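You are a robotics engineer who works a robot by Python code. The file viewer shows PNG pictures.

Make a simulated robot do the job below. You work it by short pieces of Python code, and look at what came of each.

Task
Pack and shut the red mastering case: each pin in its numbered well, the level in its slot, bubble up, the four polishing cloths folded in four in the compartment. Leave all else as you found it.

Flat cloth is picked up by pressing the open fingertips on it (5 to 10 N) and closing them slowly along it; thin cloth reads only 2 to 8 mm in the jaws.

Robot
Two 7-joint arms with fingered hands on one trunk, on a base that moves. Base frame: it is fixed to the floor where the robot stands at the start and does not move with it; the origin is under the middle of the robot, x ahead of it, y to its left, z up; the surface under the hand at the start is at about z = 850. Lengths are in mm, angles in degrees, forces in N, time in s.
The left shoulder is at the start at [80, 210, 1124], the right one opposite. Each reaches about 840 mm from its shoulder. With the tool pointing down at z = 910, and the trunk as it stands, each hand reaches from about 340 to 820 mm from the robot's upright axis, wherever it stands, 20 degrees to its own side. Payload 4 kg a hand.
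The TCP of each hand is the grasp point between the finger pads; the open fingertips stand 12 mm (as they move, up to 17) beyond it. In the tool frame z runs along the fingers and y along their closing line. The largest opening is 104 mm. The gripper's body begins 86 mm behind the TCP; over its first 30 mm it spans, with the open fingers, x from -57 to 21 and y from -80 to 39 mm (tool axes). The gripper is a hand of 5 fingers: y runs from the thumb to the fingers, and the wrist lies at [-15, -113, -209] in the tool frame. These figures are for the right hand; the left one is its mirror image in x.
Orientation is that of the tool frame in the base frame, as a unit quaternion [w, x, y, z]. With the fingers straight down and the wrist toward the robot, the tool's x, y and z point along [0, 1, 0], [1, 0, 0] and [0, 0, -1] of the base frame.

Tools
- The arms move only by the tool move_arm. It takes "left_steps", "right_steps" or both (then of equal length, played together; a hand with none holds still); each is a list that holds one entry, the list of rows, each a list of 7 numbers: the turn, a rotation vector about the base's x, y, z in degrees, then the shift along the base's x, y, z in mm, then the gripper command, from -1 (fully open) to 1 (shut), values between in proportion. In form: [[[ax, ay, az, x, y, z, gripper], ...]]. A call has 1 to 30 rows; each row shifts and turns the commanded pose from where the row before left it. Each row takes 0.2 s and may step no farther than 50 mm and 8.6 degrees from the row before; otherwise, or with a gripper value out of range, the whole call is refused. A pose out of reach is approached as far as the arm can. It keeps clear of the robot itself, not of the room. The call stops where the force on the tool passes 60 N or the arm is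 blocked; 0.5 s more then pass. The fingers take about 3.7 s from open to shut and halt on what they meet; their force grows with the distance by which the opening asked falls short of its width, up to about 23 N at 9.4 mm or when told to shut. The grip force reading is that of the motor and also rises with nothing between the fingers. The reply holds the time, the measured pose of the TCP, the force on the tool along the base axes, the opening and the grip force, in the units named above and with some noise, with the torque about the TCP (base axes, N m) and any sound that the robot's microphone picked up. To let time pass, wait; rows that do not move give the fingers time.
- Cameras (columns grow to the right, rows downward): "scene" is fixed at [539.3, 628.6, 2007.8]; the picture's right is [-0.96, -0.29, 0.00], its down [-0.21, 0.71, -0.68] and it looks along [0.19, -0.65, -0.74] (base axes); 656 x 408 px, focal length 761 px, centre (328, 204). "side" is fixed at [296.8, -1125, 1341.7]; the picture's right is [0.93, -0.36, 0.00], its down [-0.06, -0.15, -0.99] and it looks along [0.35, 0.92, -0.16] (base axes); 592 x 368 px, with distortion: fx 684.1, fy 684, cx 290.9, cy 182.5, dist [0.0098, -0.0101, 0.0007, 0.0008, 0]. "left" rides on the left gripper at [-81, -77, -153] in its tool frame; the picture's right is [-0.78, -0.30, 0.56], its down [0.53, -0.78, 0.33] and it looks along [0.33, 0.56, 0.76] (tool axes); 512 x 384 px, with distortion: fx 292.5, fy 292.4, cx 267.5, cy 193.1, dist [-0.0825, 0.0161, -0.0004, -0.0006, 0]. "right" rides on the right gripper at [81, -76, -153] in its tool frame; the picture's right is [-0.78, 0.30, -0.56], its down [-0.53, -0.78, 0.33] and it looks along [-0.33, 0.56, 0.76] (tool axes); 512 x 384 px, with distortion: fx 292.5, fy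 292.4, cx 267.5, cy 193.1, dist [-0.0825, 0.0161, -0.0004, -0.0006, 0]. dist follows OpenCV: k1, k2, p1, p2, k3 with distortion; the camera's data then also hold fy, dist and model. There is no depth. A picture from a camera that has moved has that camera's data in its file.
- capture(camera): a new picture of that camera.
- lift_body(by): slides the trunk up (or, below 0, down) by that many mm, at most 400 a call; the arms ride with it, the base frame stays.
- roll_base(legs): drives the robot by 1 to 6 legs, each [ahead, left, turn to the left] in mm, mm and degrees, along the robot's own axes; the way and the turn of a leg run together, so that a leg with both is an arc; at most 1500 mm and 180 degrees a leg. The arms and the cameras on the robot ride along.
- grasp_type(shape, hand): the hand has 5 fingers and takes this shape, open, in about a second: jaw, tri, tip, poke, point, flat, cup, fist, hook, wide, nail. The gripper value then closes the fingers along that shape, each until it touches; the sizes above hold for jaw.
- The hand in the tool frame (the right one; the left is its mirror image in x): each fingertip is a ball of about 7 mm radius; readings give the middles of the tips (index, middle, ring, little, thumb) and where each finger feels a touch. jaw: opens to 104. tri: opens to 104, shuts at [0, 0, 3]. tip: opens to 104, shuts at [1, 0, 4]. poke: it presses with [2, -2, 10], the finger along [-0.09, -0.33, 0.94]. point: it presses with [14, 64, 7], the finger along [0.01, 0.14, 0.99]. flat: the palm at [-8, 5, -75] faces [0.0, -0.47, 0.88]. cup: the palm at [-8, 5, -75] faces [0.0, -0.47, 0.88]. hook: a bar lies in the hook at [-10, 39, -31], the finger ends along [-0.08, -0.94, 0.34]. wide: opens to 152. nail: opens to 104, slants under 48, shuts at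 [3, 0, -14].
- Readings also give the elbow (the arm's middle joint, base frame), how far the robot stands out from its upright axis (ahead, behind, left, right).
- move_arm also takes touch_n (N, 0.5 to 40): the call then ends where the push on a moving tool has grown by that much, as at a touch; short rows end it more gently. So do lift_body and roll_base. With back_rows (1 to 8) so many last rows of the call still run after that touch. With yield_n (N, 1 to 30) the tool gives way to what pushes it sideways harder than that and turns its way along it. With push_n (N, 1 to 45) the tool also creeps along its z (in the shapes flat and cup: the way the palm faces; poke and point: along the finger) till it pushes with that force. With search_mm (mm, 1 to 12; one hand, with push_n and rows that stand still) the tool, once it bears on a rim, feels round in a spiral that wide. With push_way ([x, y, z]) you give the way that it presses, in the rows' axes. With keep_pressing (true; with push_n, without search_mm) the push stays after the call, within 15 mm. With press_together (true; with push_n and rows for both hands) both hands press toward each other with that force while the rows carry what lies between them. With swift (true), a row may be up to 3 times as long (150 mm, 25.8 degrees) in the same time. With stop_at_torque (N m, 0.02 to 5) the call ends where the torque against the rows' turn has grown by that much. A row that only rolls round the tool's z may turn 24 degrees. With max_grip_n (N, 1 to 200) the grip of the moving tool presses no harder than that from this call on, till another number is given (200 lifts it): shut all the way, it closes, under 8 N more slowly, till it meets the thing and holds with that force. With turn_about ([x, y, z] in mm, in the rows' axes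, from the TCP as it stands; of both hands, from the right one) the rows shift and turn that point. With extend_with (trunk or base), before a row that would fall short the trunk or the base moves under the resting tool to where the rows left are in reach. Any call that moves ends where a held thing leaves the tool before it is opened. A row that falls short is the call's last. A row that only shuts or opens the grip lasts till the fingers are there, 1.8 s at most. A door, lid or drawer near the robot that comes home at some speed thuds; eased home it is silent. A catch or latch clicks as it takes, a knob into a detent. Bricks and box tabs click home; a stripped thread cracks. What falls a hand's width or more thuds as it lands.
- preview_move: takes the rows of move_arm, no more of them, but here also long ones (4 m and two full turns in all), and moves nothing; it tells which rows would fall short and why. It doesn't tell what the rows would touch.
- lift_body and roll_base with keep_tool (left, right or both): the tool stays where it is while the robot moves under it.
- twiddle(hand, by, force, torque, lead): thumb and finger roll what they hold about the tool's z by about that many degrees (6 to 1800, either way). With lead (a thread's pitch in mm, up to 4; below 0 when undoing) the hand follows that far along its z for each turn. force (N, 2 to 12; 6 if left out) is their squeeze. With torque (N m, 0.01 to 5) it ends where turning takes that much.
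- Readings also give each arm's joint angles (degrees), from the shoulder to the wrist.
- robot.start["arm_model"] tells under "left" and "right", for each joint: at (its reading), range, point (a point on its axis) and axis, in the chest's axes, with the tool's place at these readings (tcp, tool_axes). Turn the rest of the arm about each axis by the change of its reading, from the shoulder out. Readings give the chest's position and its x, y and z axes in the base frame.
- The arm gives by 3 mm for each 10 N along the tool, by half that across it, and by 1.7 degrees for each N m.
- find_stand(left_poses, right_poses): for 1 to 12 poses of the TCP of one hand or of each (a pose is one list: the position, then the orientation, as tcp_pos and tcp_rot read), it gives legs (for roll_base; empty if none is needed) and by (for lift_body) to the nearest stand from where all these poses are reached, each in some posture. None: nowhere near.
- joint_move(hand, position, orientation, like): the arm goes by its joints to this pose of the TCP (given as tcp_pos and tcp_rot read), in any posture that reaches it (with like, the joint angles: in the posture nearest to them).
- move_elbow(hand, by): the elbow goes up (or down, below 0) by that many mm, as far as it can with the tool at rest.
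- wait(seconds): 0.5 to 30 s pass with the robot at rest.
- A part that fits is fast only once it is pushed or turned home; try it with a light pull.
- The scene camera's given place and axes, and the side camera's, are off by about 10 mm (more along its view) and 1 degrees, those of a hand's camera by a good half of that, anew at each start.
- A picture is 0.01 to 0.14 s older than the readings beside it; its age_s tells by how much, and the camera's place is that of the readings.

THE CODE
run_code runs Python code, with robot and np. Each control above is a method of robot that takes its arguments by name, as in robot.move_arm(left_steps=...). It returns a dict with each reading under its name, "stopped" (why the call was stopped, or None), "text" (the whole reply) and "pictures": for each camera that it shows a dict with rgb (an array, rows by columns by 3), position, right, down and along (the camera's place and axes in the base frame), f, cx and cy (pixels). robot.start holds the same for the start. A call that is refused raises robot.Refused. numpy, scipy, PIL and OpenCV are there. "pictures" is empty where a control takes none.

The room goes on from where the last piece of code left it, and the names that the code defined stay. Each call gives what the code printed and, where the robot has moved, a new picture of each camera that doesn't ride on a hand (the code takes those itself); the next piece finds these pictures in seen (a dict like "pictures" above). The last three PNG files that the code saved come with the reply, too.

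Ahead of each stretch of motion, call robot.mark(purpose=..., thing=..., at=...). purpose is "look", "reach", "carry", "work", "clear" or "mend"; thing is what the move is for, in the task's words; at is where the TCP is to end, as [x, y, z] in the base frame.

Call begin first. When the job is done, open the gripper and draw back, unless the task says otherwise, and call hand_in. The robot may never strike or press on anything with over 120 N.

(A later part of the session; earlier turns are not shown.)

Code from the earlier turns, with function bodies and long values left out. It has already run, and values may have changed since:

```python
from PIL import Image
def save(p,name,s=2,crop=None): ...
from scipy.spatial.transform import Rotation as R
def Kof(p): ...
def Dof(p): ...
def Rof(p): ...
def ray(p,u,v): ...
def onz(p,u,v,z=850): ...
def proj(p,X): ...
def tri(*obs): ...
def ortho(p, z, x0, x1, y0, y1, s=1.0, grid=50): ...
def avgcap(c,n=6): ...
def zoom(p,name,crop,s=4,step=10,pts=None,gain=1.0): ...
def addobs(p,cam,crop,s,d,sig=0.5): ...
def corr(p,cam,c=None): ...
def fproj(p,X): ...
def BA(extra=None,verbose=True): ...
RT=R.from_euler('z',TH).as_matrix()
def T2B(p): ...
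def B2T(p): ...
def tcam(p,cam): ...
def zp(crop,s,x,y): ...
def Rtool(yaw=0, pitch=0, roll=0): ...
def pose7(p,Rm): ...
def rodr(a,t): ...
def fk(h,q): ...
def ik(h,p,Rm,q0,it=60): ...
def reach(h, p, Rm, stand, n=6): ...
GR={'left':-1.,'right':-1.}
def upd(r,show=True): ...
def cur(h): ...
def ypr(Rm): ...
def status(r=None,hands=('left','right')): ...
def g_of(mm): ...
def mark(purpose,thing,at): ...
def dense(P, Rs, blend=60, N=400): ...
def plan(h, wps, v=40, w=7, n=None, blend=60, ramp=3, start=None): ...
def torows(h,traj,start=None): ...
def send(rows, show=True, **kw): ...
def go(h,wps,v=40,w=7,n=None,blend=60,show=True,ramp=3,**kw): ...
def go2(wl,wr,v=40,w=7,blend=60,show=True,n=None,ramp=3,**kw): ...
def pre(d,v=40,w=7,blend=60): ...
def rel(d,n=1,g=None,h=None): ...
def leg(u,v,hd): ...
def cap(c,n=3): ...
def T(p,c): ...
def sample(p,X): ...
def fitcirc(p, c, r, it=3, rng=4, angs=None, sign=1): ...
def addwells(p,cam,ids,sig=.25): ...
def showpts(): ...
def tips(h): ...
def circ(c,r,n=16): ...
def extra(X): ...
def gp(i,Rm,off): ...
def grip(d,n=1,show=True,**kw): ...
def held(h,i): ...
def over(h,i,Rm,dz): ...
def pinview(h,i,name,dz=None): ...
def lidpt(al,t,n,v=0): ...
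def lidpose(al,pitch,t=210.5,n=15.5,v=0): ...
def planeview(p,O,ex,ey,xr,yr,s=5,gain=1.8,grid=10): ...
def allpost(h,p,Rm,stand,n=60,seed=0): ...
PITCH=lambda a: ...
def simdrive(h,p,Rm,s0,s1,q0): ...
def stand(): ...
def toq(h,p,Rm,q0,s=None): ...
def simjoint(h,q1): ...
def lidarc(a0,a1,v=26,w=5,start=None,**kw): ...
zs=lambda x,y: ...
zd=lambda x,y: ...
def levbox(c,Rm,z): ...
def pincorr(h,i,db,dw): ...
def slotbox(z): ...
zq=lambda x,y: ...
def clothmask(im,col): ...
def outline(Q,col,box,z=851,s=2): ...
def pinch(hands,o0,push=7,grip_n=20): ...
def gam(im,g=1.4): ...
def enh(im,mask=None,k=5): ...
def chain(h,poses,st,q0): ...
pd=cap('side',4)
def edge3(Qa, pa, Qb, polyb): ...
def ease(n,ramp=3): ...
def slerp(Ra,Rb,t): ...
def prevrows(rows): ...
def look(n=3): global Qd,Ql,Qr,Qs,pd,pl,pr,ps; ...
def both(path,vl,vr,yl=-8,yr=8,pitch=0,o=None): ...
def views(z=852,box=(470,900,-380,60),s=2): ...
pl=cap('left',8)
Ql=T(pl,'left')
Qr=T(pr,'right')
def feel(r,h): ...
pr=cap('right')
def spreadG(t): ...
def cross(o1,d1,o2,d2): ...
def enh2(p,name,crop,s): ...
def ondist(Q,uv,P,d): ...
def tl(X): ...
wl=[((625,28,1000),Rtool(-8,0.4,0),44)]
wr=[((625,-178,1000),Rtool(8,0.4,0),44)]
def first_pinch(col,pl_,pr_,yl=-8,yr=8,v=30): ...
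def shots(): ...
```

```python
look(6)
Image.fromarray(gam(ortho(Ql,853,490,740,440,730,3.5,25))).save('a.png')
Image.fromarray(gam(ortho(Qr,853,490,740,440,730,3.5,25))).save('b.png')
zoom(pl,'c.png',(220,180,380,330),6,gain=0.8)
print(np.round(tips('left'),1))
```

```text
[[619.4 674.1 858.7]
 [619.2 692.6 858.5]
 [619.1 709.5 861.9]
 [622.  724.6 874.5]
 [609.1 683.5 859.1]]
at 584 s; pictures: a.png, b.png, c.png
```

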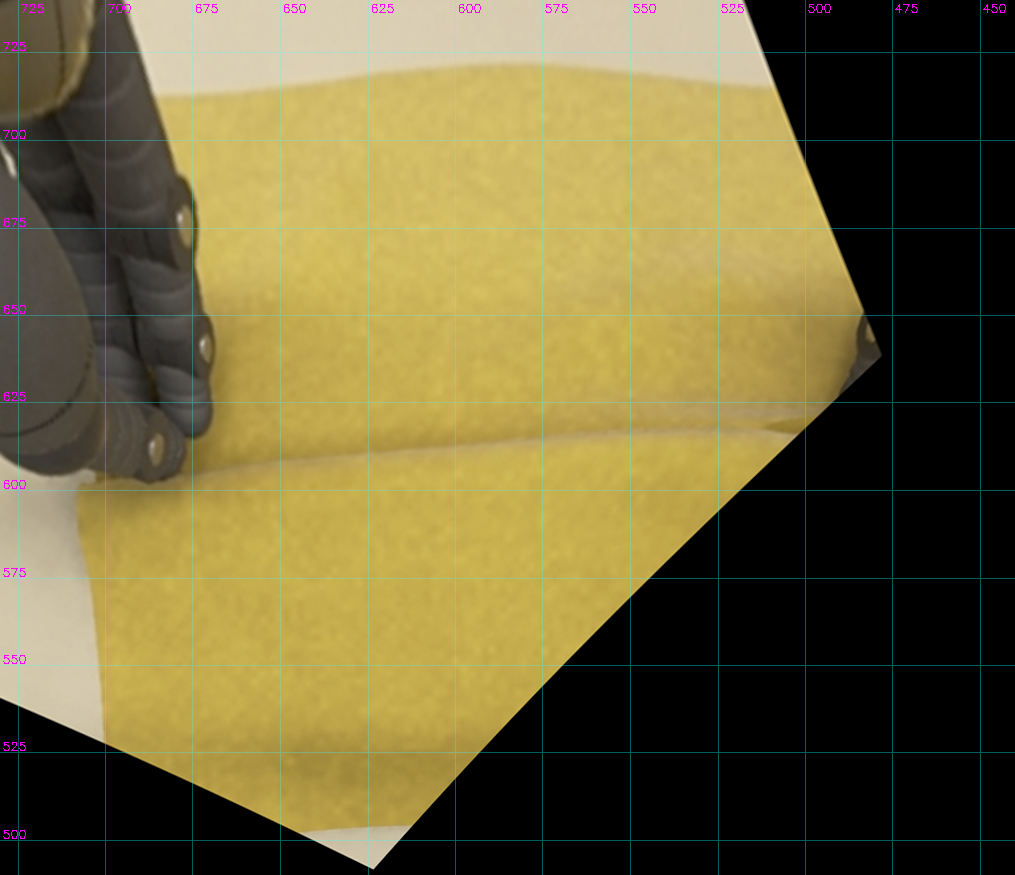

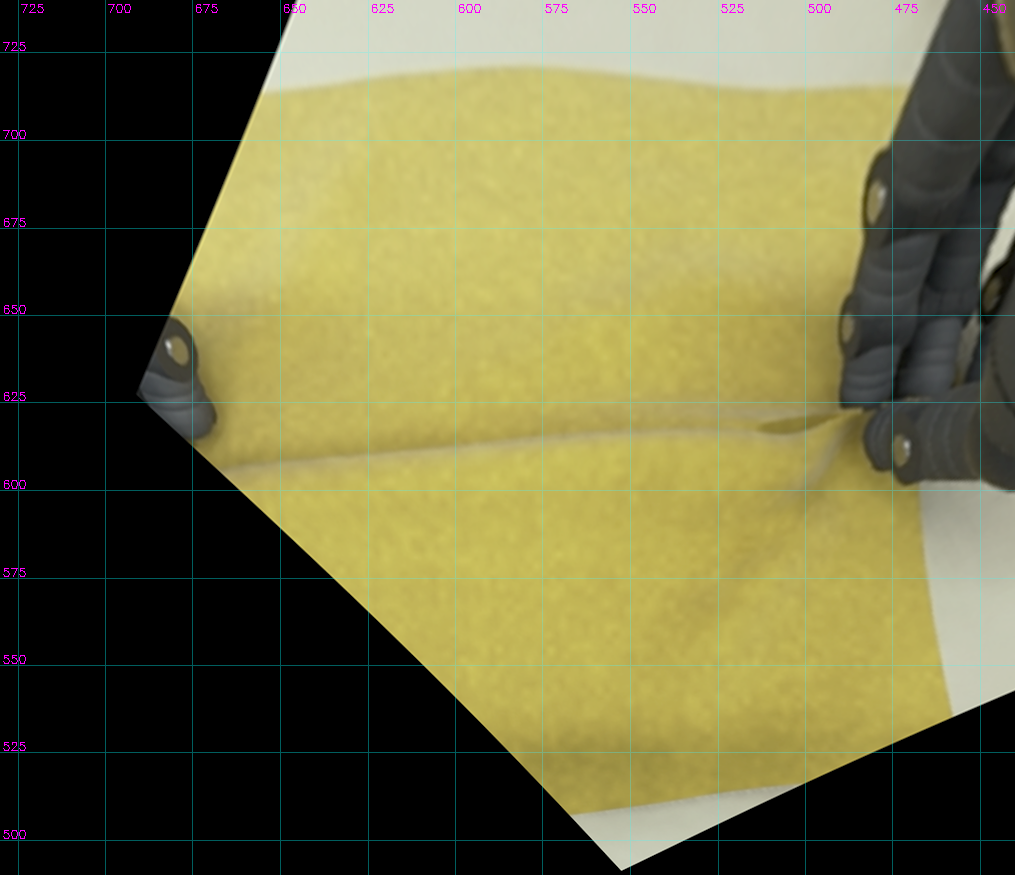

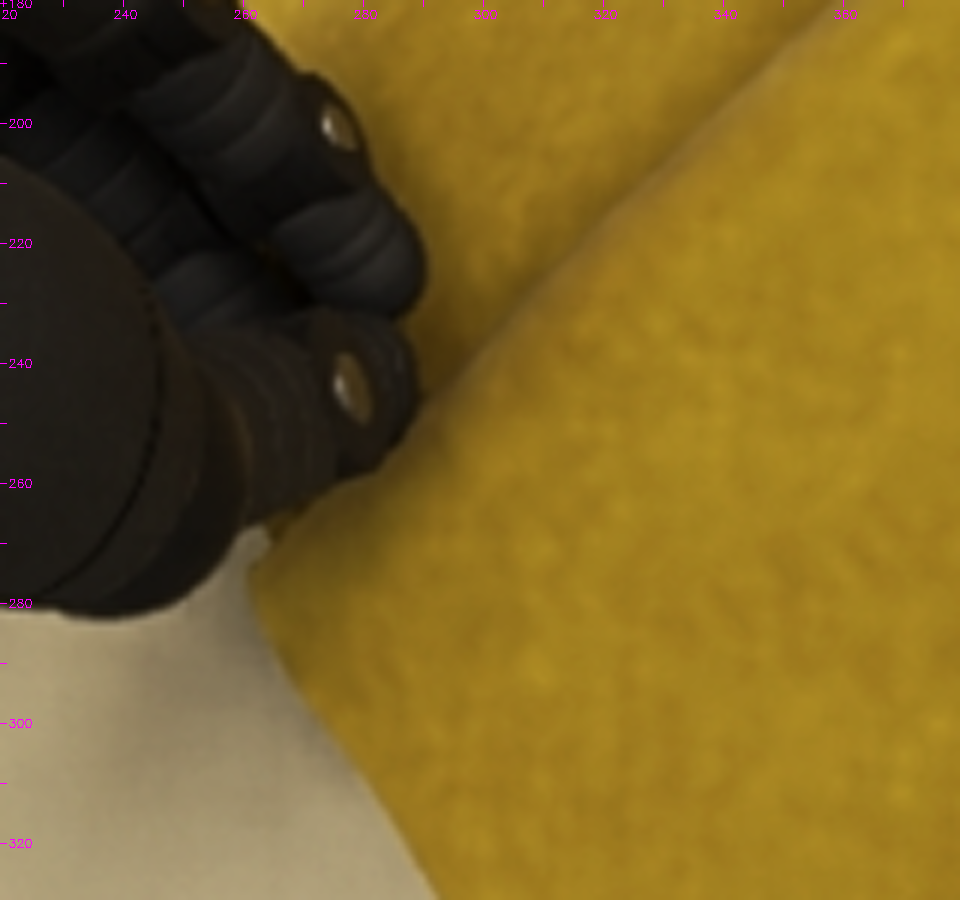

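```python
mark('mend','yellow polishing cloth',(598,682,862))
g=g_of(46)
r=send({'left':rel((0,0,22),2,g,'left')+rel((-14,0,0),5,g,'left')+rel((0,0,-18),2,g,'left')})
r=send({'left':[[0]*6+[g]]*3},push_n=6,show=False)
r=pinch(('left',),46,push=6,grip_n=15)
feel(r,'left')
look(4);shots()
```

```text
> left joints allow a turn about the tool's z of: [40.0, -60.0]
t 586.1 base [162.4 538.4] 0.0 chest z 1231.1
  l [598.1 682.  864.7] [-8.1  0.6 -0.1] F [0.  0.3 1.3] gap 46.0 gf 0.0 elb [ 339.  977. 1066.] q [63, 55, -110, 114, 20, -66, 57]
  r [613.3 477.8 862. ] [8.  0.8 0.4] F [0.9 1.3 2.8] gap 7.8 gf 15.6 elb [ 402.  162. 1037.] q [40, 49, -100, 107, 15, -75, 64]
  > left joints allow a turn about the tool's z of: [40.0, -60.0]
t 592.0 base [162.4 538.4] 0.0 chest z 1231.2
  l [598.8 681.8 860.6] [-8.1  0.9 -0.1] F [0.1 0.3 6.2] gap 8.1 gf 14.8 elb [ 337.  975. 1063.] q [63, 55, -110, 114, 19, -65, 57]
  r [613.  477.9 862. ] [8.  0.8 0.4] F [0.9 1.4 2.9] gap 7.8 gf 14.8 elb [ 402.  163. 1037.] q [40, 49, -100, 106, 15, -75, 64]
  tips [[-6.2, 10.0, 1.3], [11.0, 8.6, 1.9], [28.3, 8.1, -0.2], [42.9, 9.9, -10.6], [0.0, 0.6, -1.6]] touch None torque(tool) [-0.1 -0.   0.1] mean F [0.44, 0.13, 5.61]
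at 592 s; pictures: scene, side, a.png, b.png
```

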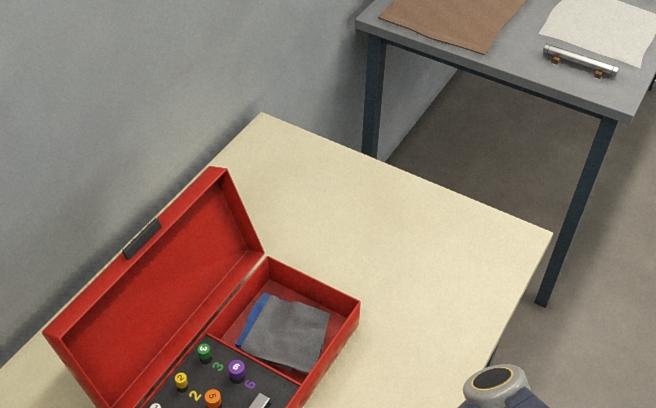

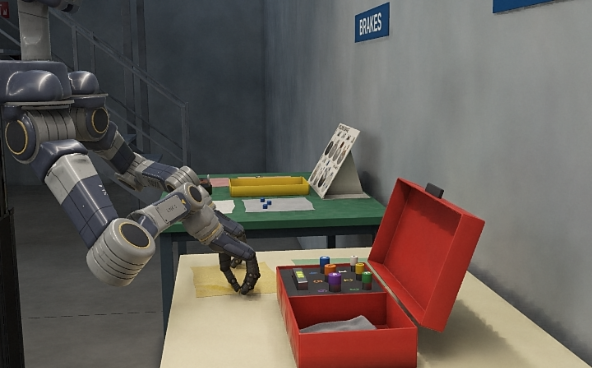

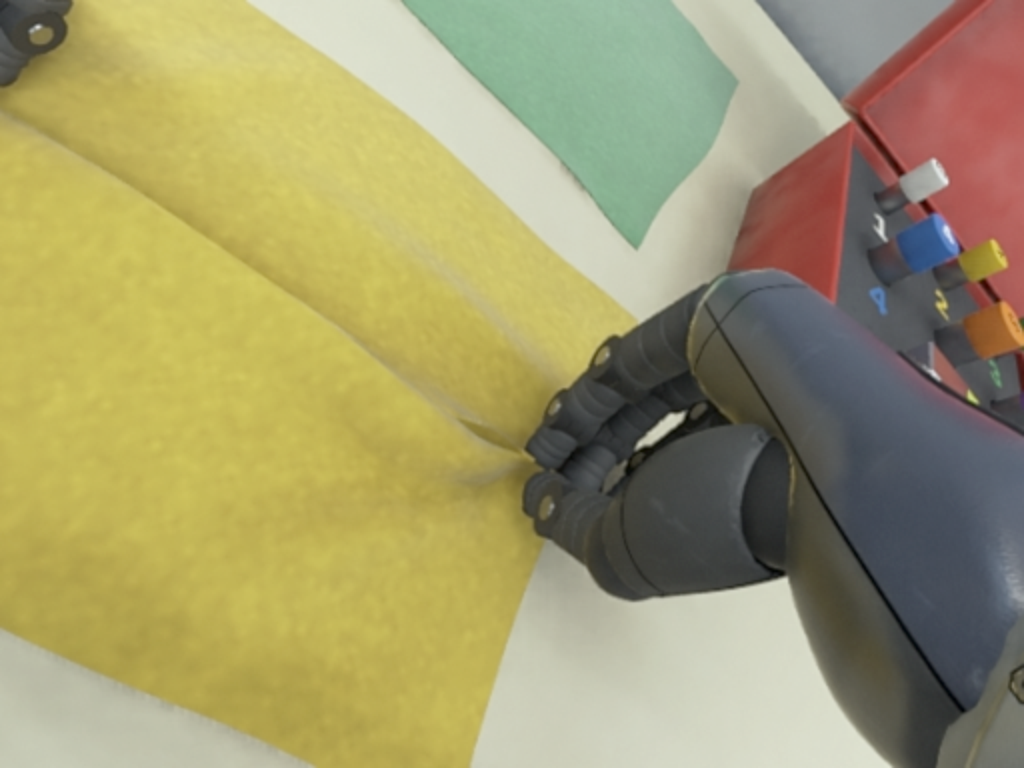

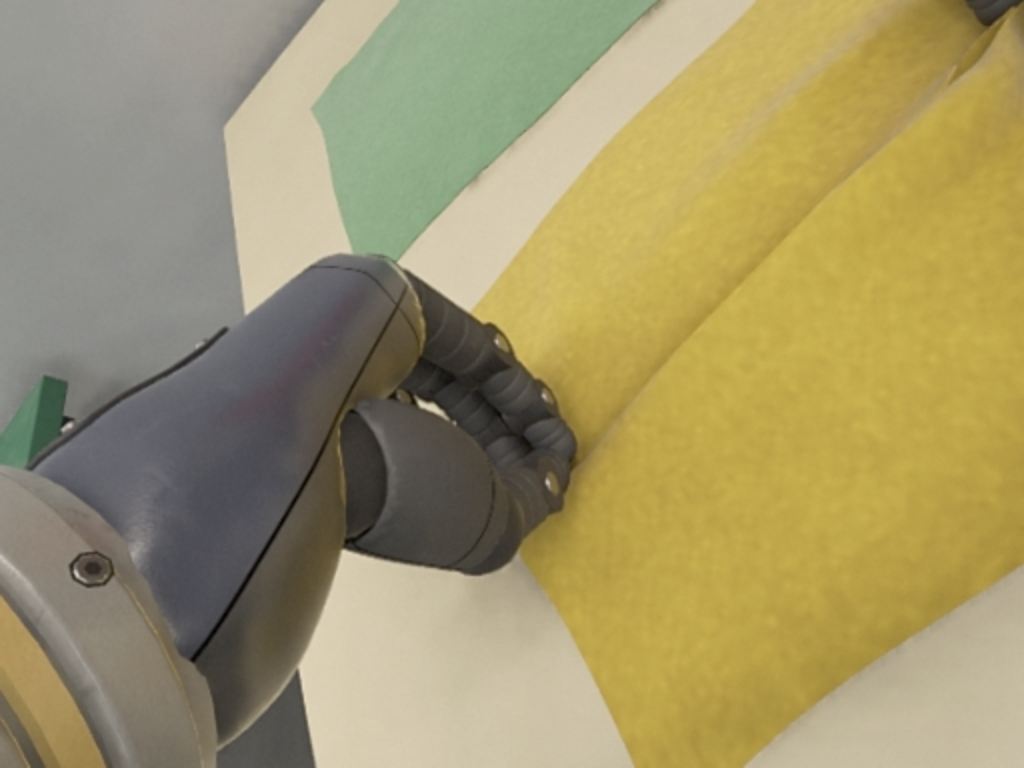

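```python
mark('carry','yellow polishing cloth',(612,490,1000))
r=go2([((602,683,900),None,None)],[((610,479,900),None,None)],v=10,ramp=2)
feel(r,'left');look(4);shots()
```

```text
STOPPED: stopped in row 4 (left hand): the held thing left the tool; the commanded pose is now the measured one
  > left joints allow a turn about the tool's z of: [40.0, -60.0]
  > right joints allow a turn about the tool's z of: [50.0, -220.0]
  > stopped in row 4 (left hand): the held thing left the tool; the commanded pose is now the measured one
t 593.0 base [162.4 538.4] 0.0 chest z 1231.0
  l [599.8 682.7 878.1] [-8.1  0.6  0. ] F [-0.1  0.2  0.7] gap 0.0 gf 0.1 elb [ 342.  978. 1069.] q [62, 56, -107, 116, 22, -68, 56]
  r [611.  478.4 880. ] [8.  0.7 0.3] F [ 0.3  0.9 -1.5] gap 7.8 gf 15.3 elb [ 407.  163. 1041.] q [39, 50, -97, 109, 17, -78, 63]
  tips [[-6.2, 7.9, 3.2], [10.8, 8.4, 4.2], [27.2, 4.6, -0.2], [43.1, 7.3, -12.2], [-0.5, -3.3, 1.2]] touch None torque(tool) [-0.1 -0.1  0. ] mean F None
at 593 s; pictures: scene, side, a.png, b.png
```

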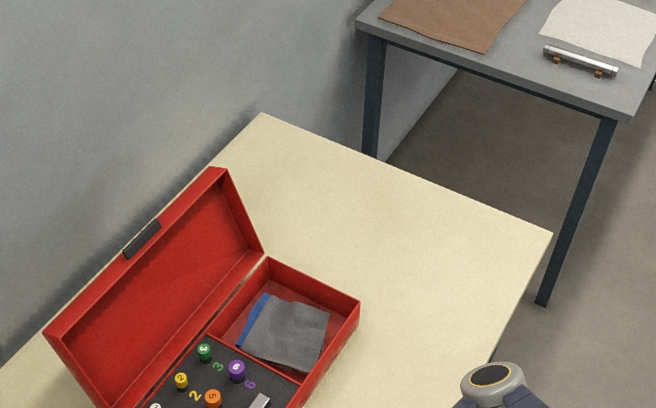

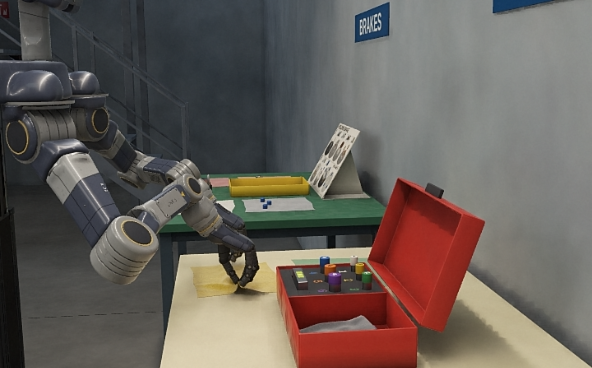

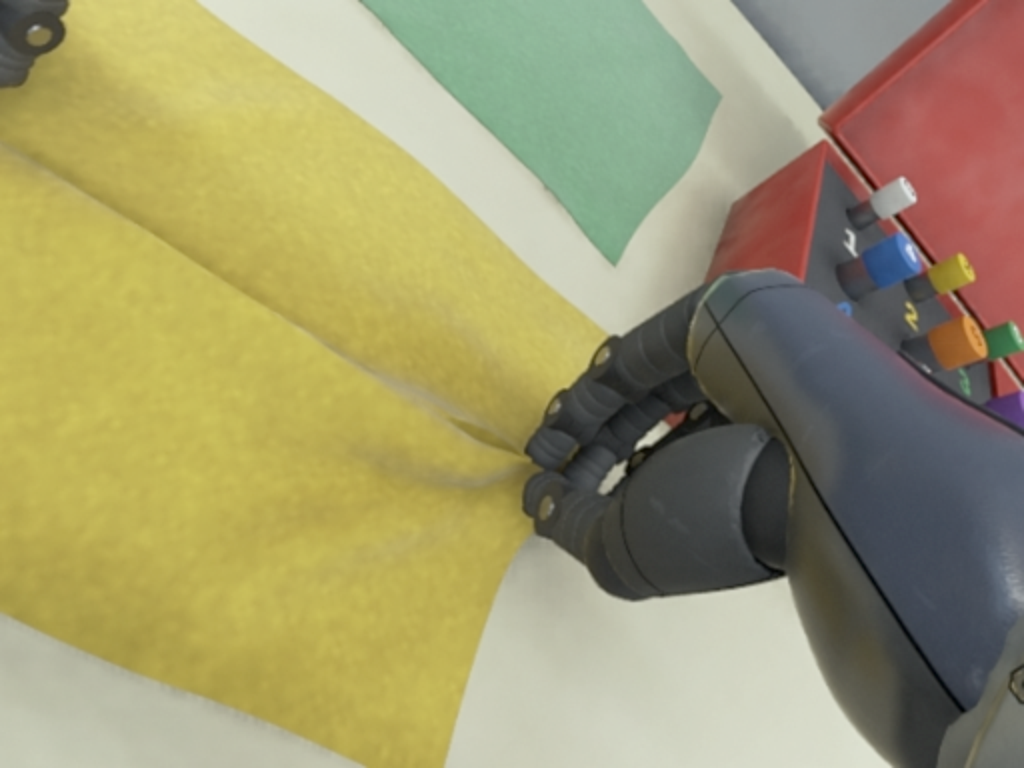

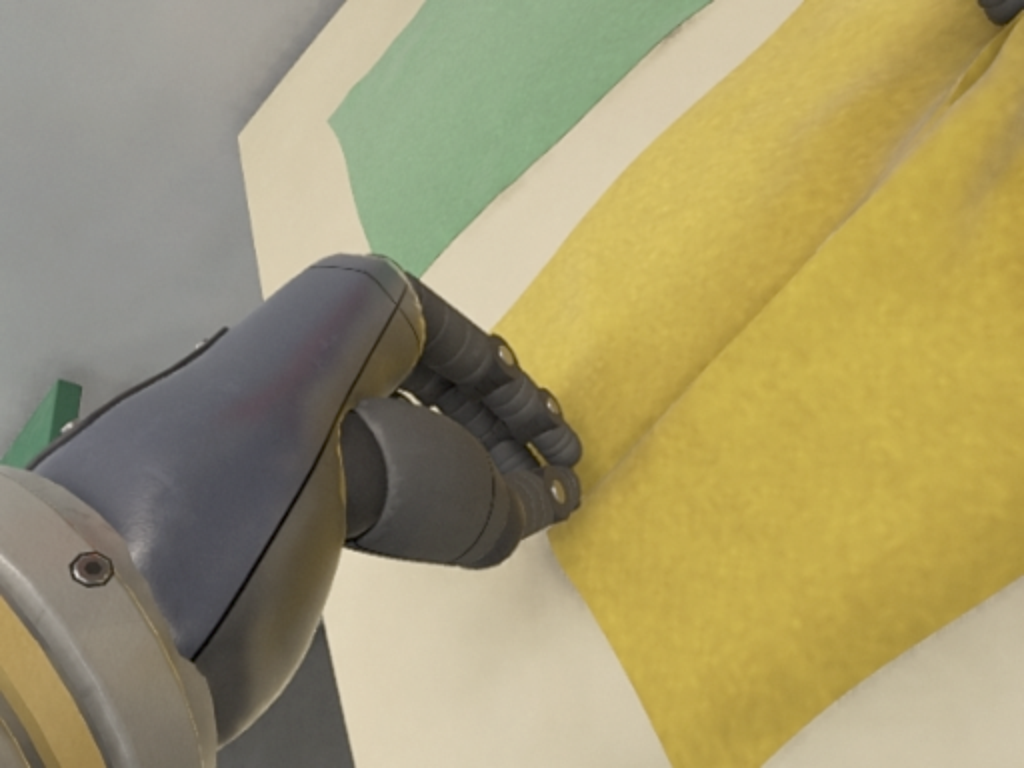

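```python
look(8)
Image.fromarray(gam(ortho(Ql,853,480,740,440,730,3.5,25))).save('a.png')
Image.fromarray(gam(ortho(Qr,853,480,740,440,730,3.5,25))).save('b.png')
zoom(pd,'c.png',(180,235,290,305),10,gain=1.2)
ridL=[(293,251),(320,220),(360,180),(410,128),(450,78)]
for p in [(5,74),(40,97),(80,120),(130,150),(180,182)]:
    b=edge3(Qr,p,Ql,ridL);print(p,np.round(b[1],1),round(b[0],1),np.round(b[2]))
```

```text
(5, 74) [592.1 652.1 872.6] 0.1 [320. 220.]
(40, 97) [597.7 636.8 865.4] 0.0 [338. 202.]
(80, 120) [657.7 658.2 752.3] 0.0 [332. 208.]
(130, 150) [897.1 696.4 310.6] 0.0 [338. 202.]
(180, 182) [598.1 549.4 890.5] 0.0 [449.  79.]
at 593 s; pictures: a.png, b.png, c.png
```

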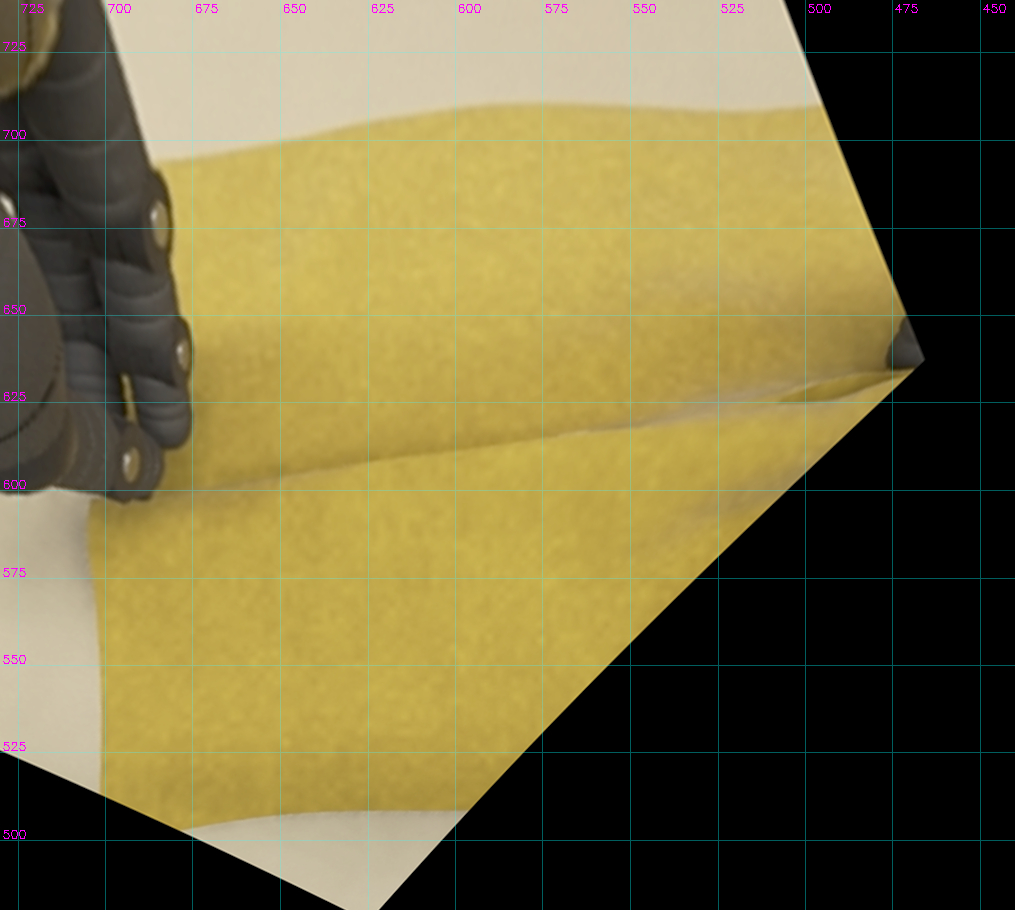

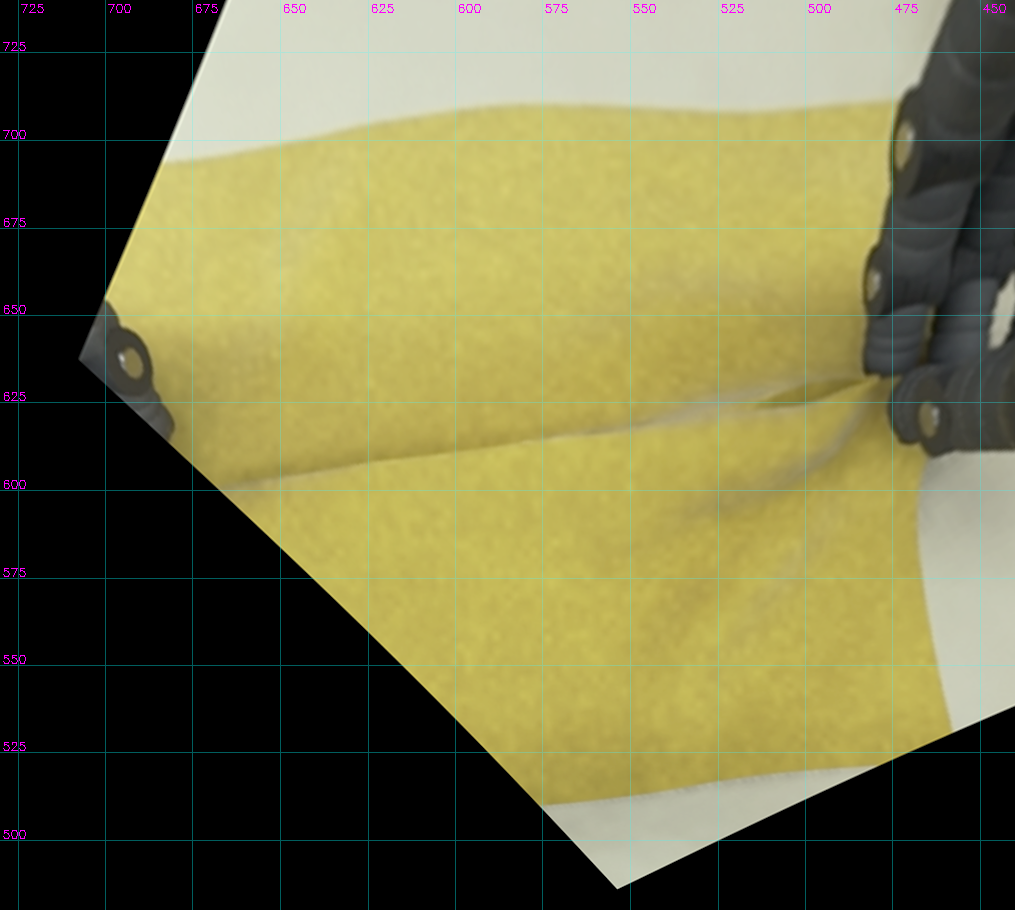

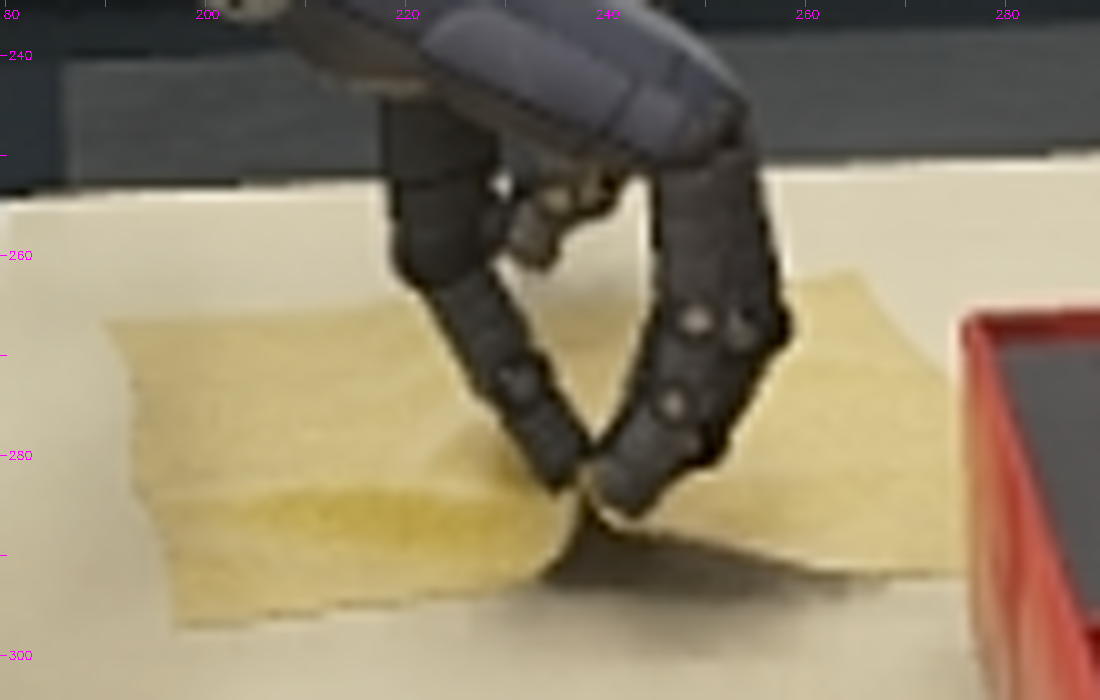

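```python
mark('mend','yellow polishing cloth',(598,680,862))
g=g_of(72)
a=torows('left',plan('left',[((599,680,884),Rtool(-8,2.0,0),72)],n=8))
r=send({'left':a+rel((-1,0,-17),3,g,'left')},show=False)
r=send({'left':[[0]*6+[g]]*4},push_n=7);feel(r,'left')
r=send({'left':[[0]*6+[g_of(o)] for o in np.arange(68,39,-4)]},push_n=7,max_grip_n=15);feel(r,'left')
look(4);shots()
Image.fromarray(gam(ortho(Ql,853,480,740,440,730,3.5,25))).save('c.png')
```

```text
> left joints allow a turn about the tool's z of: [40.0, -60.0]
t 597.4 base [162.4 538.4] 0.0 chest z 1231.2
  l [597.7 679.7 863.4] [-8.1  2.  -0.1] F [ 0.6 -0.3  5.8] gap 73.6 gf 0.0 elb [ 332.  974. 1059.] q [64, 54, -111, 115, 17, -66, 57]
  r [610.8 478.5 880.1] [8.  0.7 0.3] F [ 0.   1.1 -1.5] gap 7.8 gf 14.9 elb [ 407.  163. 1041.] q [39, 50, -97, 109, 17, -78, 63]
  tips [[-5.7, 43.3, 4.8], [11.5, 43.6, 4.0], [28.0, 43.0, 0.0], [41.4, 42.1, -11.4], [-1.0, -42.8, 2.8]] touch None torque(tool) [0.3 0.1 0.1] mean F [0.58, 0.46, 3.16]
  > left_touch: [-, -, -, -, [-3.1, -30.2, 12.2]]
  > left joints allow a turn about the tool's z of: [40.0, -60.0]
t 599.9 base [162.4 538.4] 0.0 chest z 1231.1
  l [598.8 679.5 862.9] [-8.1  2.1  0. ] F [0.5 0.3 6.8] gap 39.6 gf 0.0 elb [ 332.  974. 1058.] q [64, 54, -111, 115, 17, -65, 57]
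  r [610.7 478.5 880.1] [8.  0.7 0.3] F [-0.4  1.  -1. ] gap 7.8 gf 14.7 elb [ 407.  163. 1041.] q [39, 50, -97, 109, 17, -78, 63]
  tips [[-6.1, 26.7, 4.1], [11.5, 27.1, 4.6], [28.1, 27.7, -0.6], [44.3, 28.8, -11.7], [0.0, -26.9, 3.8]] touch [None, None, None, None, [-3.1, -30.2, 12.2]] torque(tool) [-0.1 -0.1  0. ] mean F [-0.23, 0.45, 5.96]
at 600 s; pictures: scene, side, a.png, b.png, c.png
```

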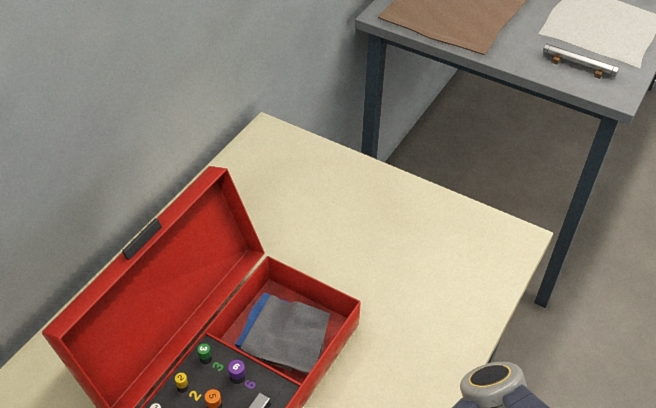

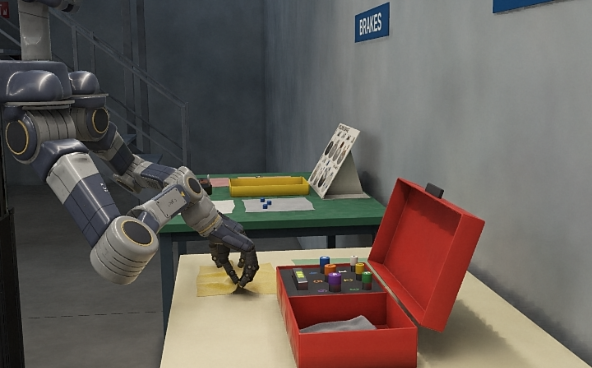

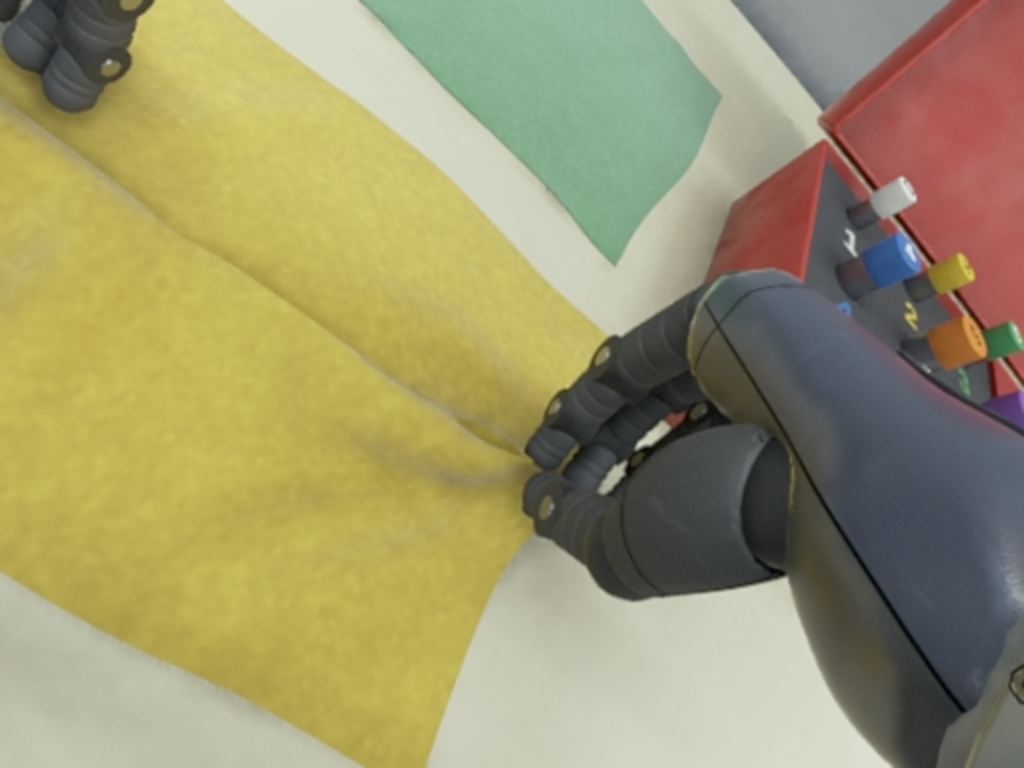

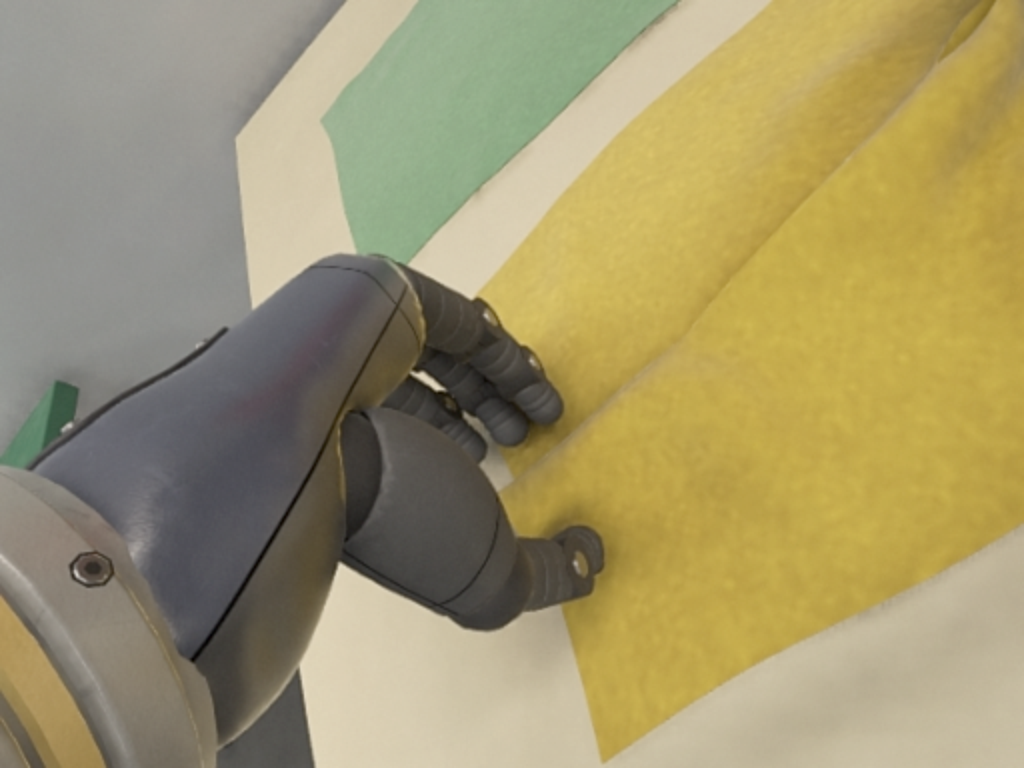

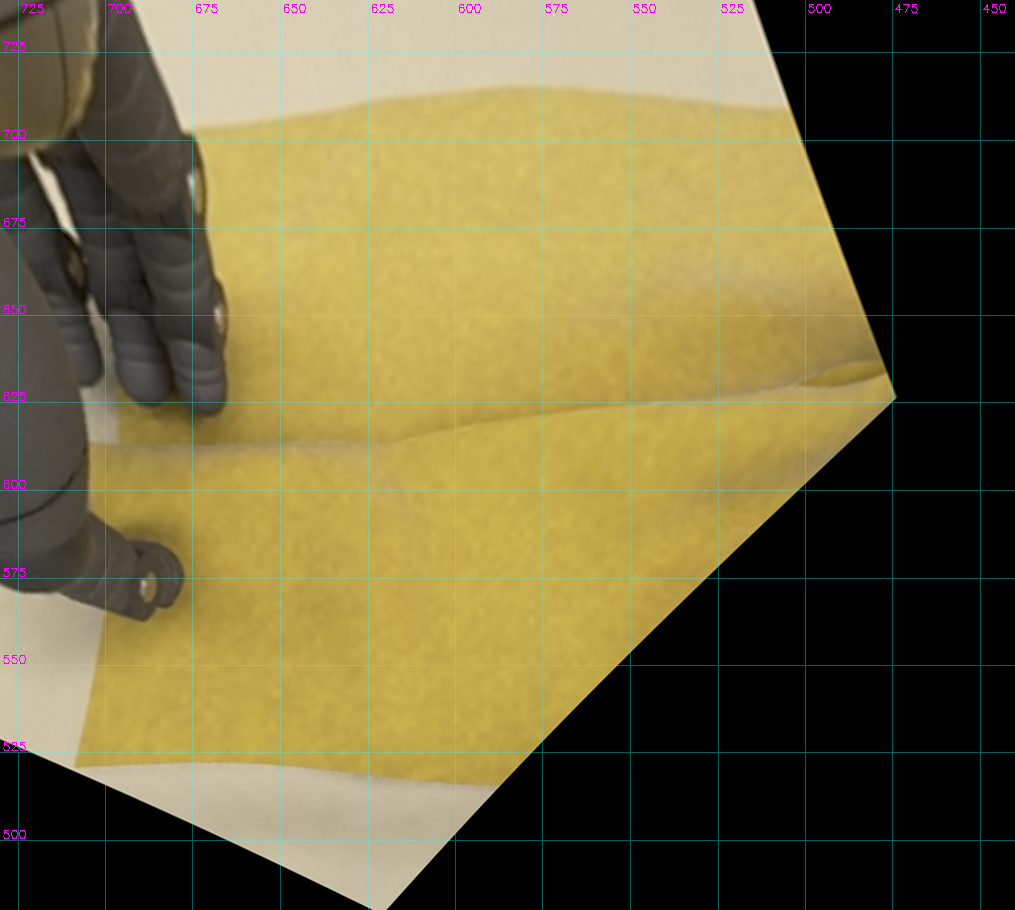

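```python
p0,R0_=cur('left');yv=R0_[:,1]*[1,1,0]
rows=[rel(yv*2,1,g_of(o),'left')[0] for o in (44,48,52,56,60,64)]
r=send({'left':rows},push_n=5,show=False)
dR=R.from_matrix(Rtool(-8,1.25,0)@cur('left')[1].T).as_rotvec(degrees=True)
r=send({'left':[[*map(float,RT@dR/2),0,0,0,GR['left']]]*2+[[0]*6+[GR['left']]]*2},push_n=8);feel(r,'left')
r=send({'left':[[0]*6+[g_of(o)] for o in np.arange(60,39,-4)]},push_n=8,max_grip_n=15);feel(r,'left')
look(4);shots()
Image.fromarray(gam(ortho(Ql,853,480,740,440,730,3.5,25))).save('c.png')
```

```text
> left joints allow a turn about the tool's z of: [40.0, -60.0]
t 602.7 base [162.4 538.4] 0.0 chest z 1231.1
  l [610.2 677.8 862.4] [-8.   1.  -0.2] F [-2.   0.7  5.7] gap 62.1 gf 0.1 elb [ 344.  970. 1059.] q [61, 54, -108, 112, 20, -66, 56]
  r [610.9 478.5 880. ] [8.  0.7 0.3] F [-0.5  0.9 -0.9] gap 7.8 gf 15.1 elb [ 407.  163. 1041.] q [39, 50, -97, 109, 17, -78, 63]
  tips [[-5.7, 39.0, 3.7], [10.5, 38.6, 3.6], [28.8, 38.6, -0.5], [42.2, 42.5, -12.5], [0.6, -39.0, 2.6]] touch None torque(tool) [0.  0.1 0.1] mean F [-1.94, 1.55, 6.42]
STOPPED: stopped in row 4 (left hand): the held thing left the tool; the commanded pose is now the measured one
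  > left joints allow a turn about the tool's z of: [40.0, -60.0]
  > stopped in row 4 (left hand): the held thing left the tool; the commanded pose is now the measured one
t 604.2 base [162.4 538.4] 0.0 chest z 1231.1
  l [610.7 678.  862.7] [-7.9  1.3 -0.2] F [-0.2  0.5  6.5] gap 48.3 gf 0.1 elb [ 343.  970. 1059.] q [61, 54, -108, 112, 19, -66, 56]
  r [610.9 478.5 880.2] [8.  0.7 0.3] F [-0.2  0.9 -0.9] gap 7.8 gf 15.0 elb [ 407.  163. 1041.] q [39, 50, -97, 109, 17, -78, 63]
  tips [[-6.4, 32.0, 4.1], [10.7, 30.6, 4.3], [27.9, 31.1, 0.2], [41.7, 33.2, -12.1], [-0.1, -31.5, 2.7]] touch None torque(tool) [0. 0. 0.] mean F [-1.76, 1.36, 6.84]
at 604 s; pictures: scene, side, a.png, b.png, c.png
```

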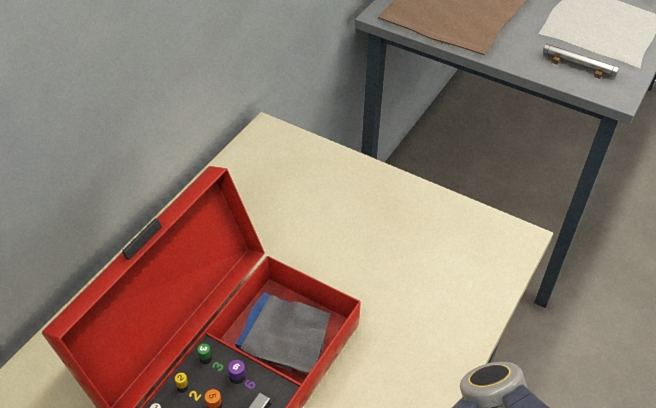

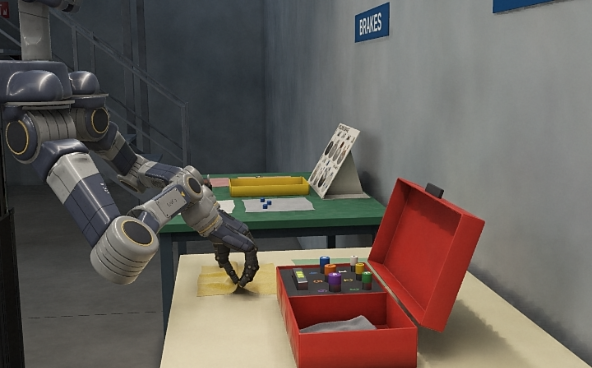

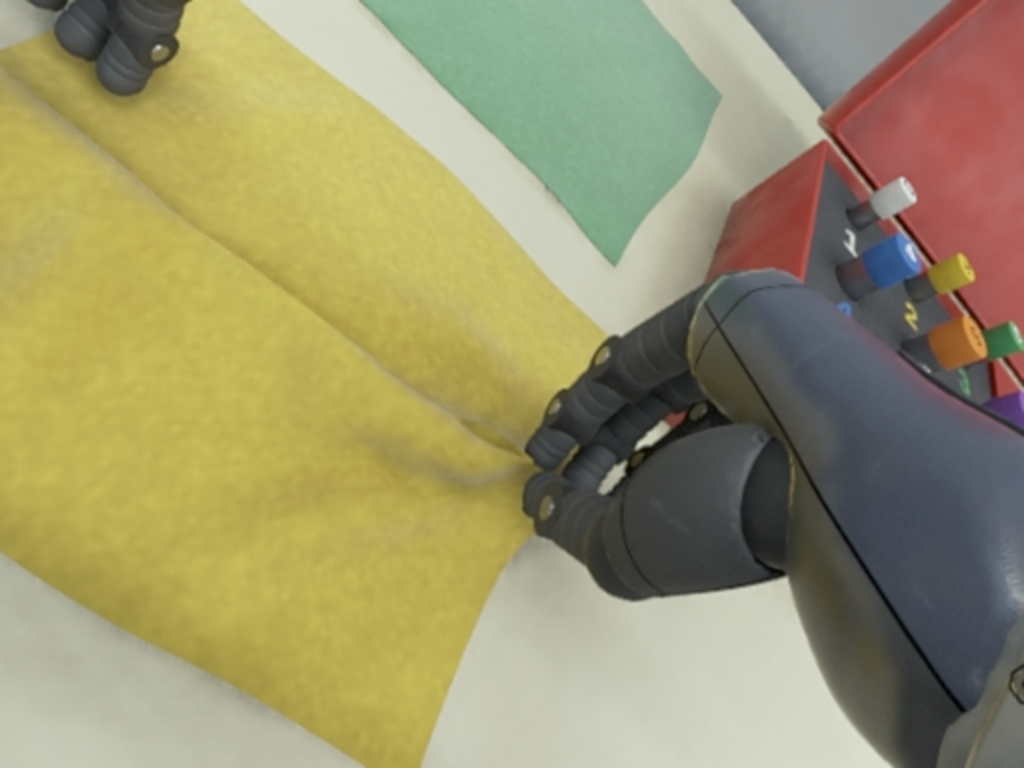

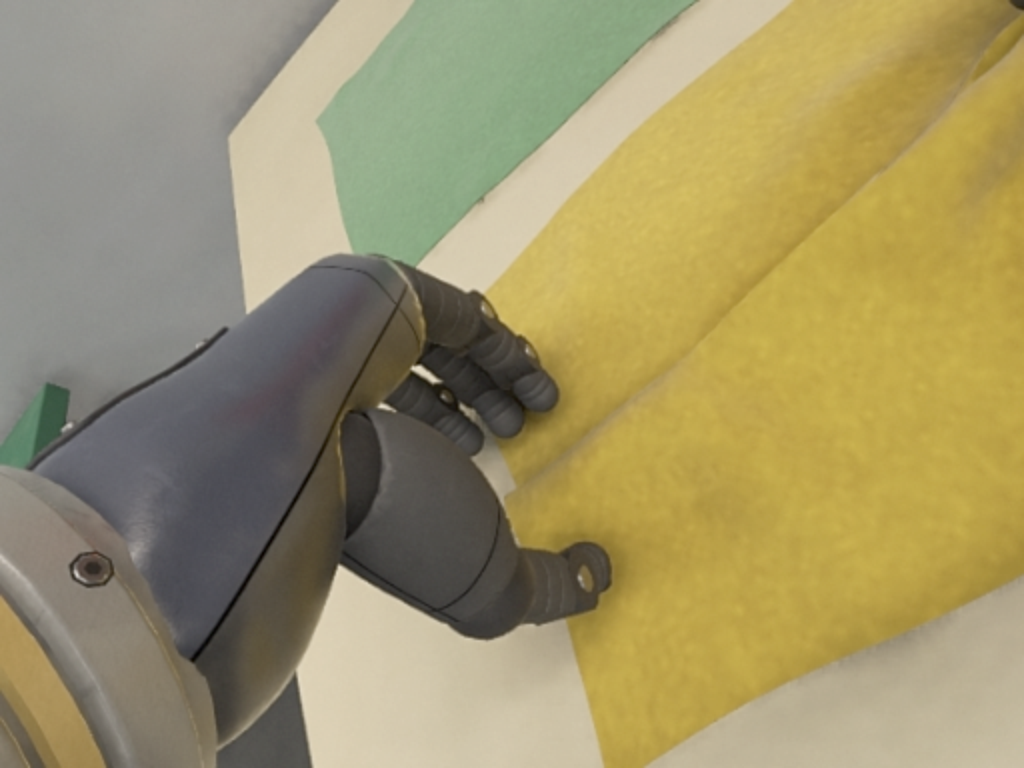

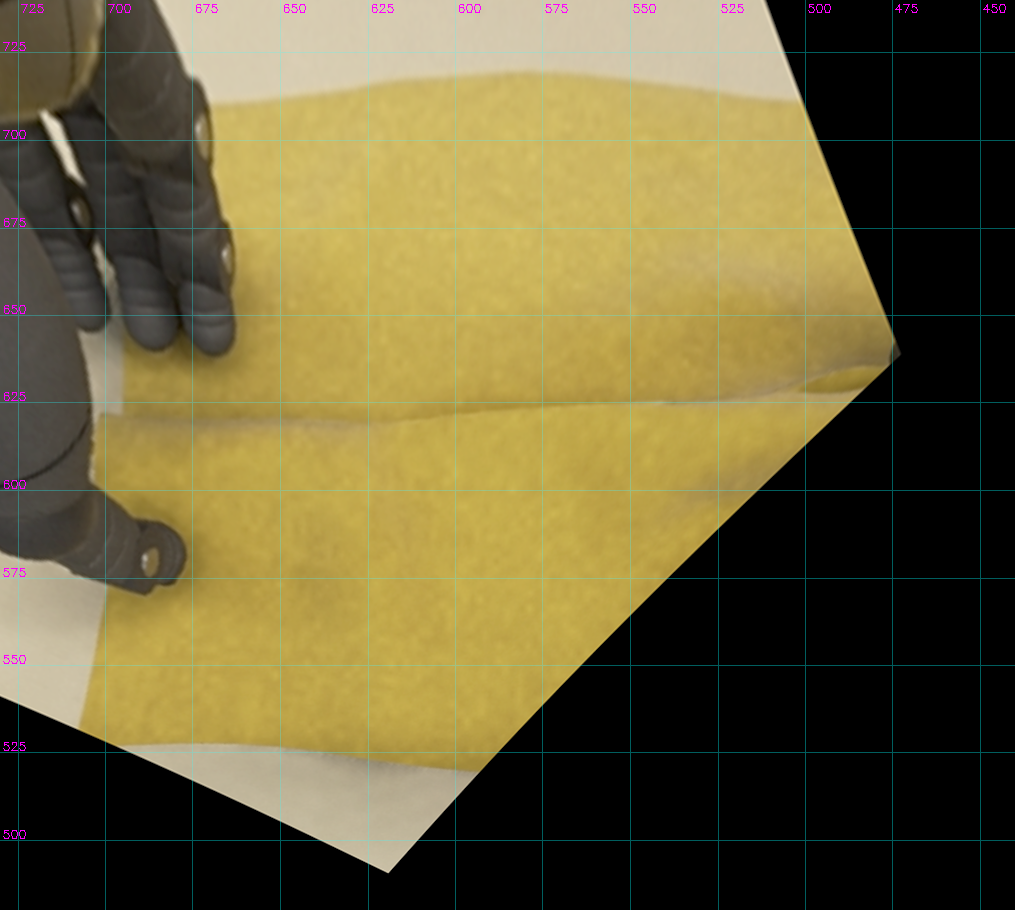

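```python
dR=R.from_matrix(Rtool(-8,0.9,0)@cur('left')[1].T).as_rotvec(degrees=True)
r=send({'left':[[*map(float,RT@dR),0,0,0,g_of(48)]]+[[0]*6+[g_of(o)] for o in np.arange(44,27,-4)]},push_n=8,max_grip_n=15);feel(r,'left')
look(4);shots()
Image.fromarray(gam(ortho(Ql,853,480,740,440,730,3.5,25))).save('c.png')
```

```text
> left_touch: [-, -, -, -, [-4.0, -14.5, 10.8]]
  > left joints allow a turn about the tool's z of: [40.0, -60.0]
t 607.8 base [162.4 538.4] 0.0 chest z 1231.1
  l [610.5 678.1 860.9] [-7.8  1.2  0.2] F [0.3 0.5 8.6] gap 22.1 gf 1.0 elb [ 344.  969. 1058.] q [61, 54, -108, 112, 19, -66, 56]
  r [610.7 478.6 880.1] [8.  0.7 0.3] F [-0.8  0.7 -1.3] gap 7.8 gf 15.1 elb [ 407.  163. 1041.] q [39, 50, -97, 109, 17, -78, 63]
  tips [[-6.4, 15.5, 2.5], [11.2, 17.7, 3.1], [28.3, 13.3, 1.0], [43.1, 16.3, -11.7], [0.1, -11.9, 1.3]] touch [None, None, None, None, [-4.0, -14.5, 10.8]] torque(tool) [-0.2 -0.   0.1] mean F [0.58, -0.3, 7.06]
at 608 s; pictures: scene, side, a.png, b.png, c.png
```

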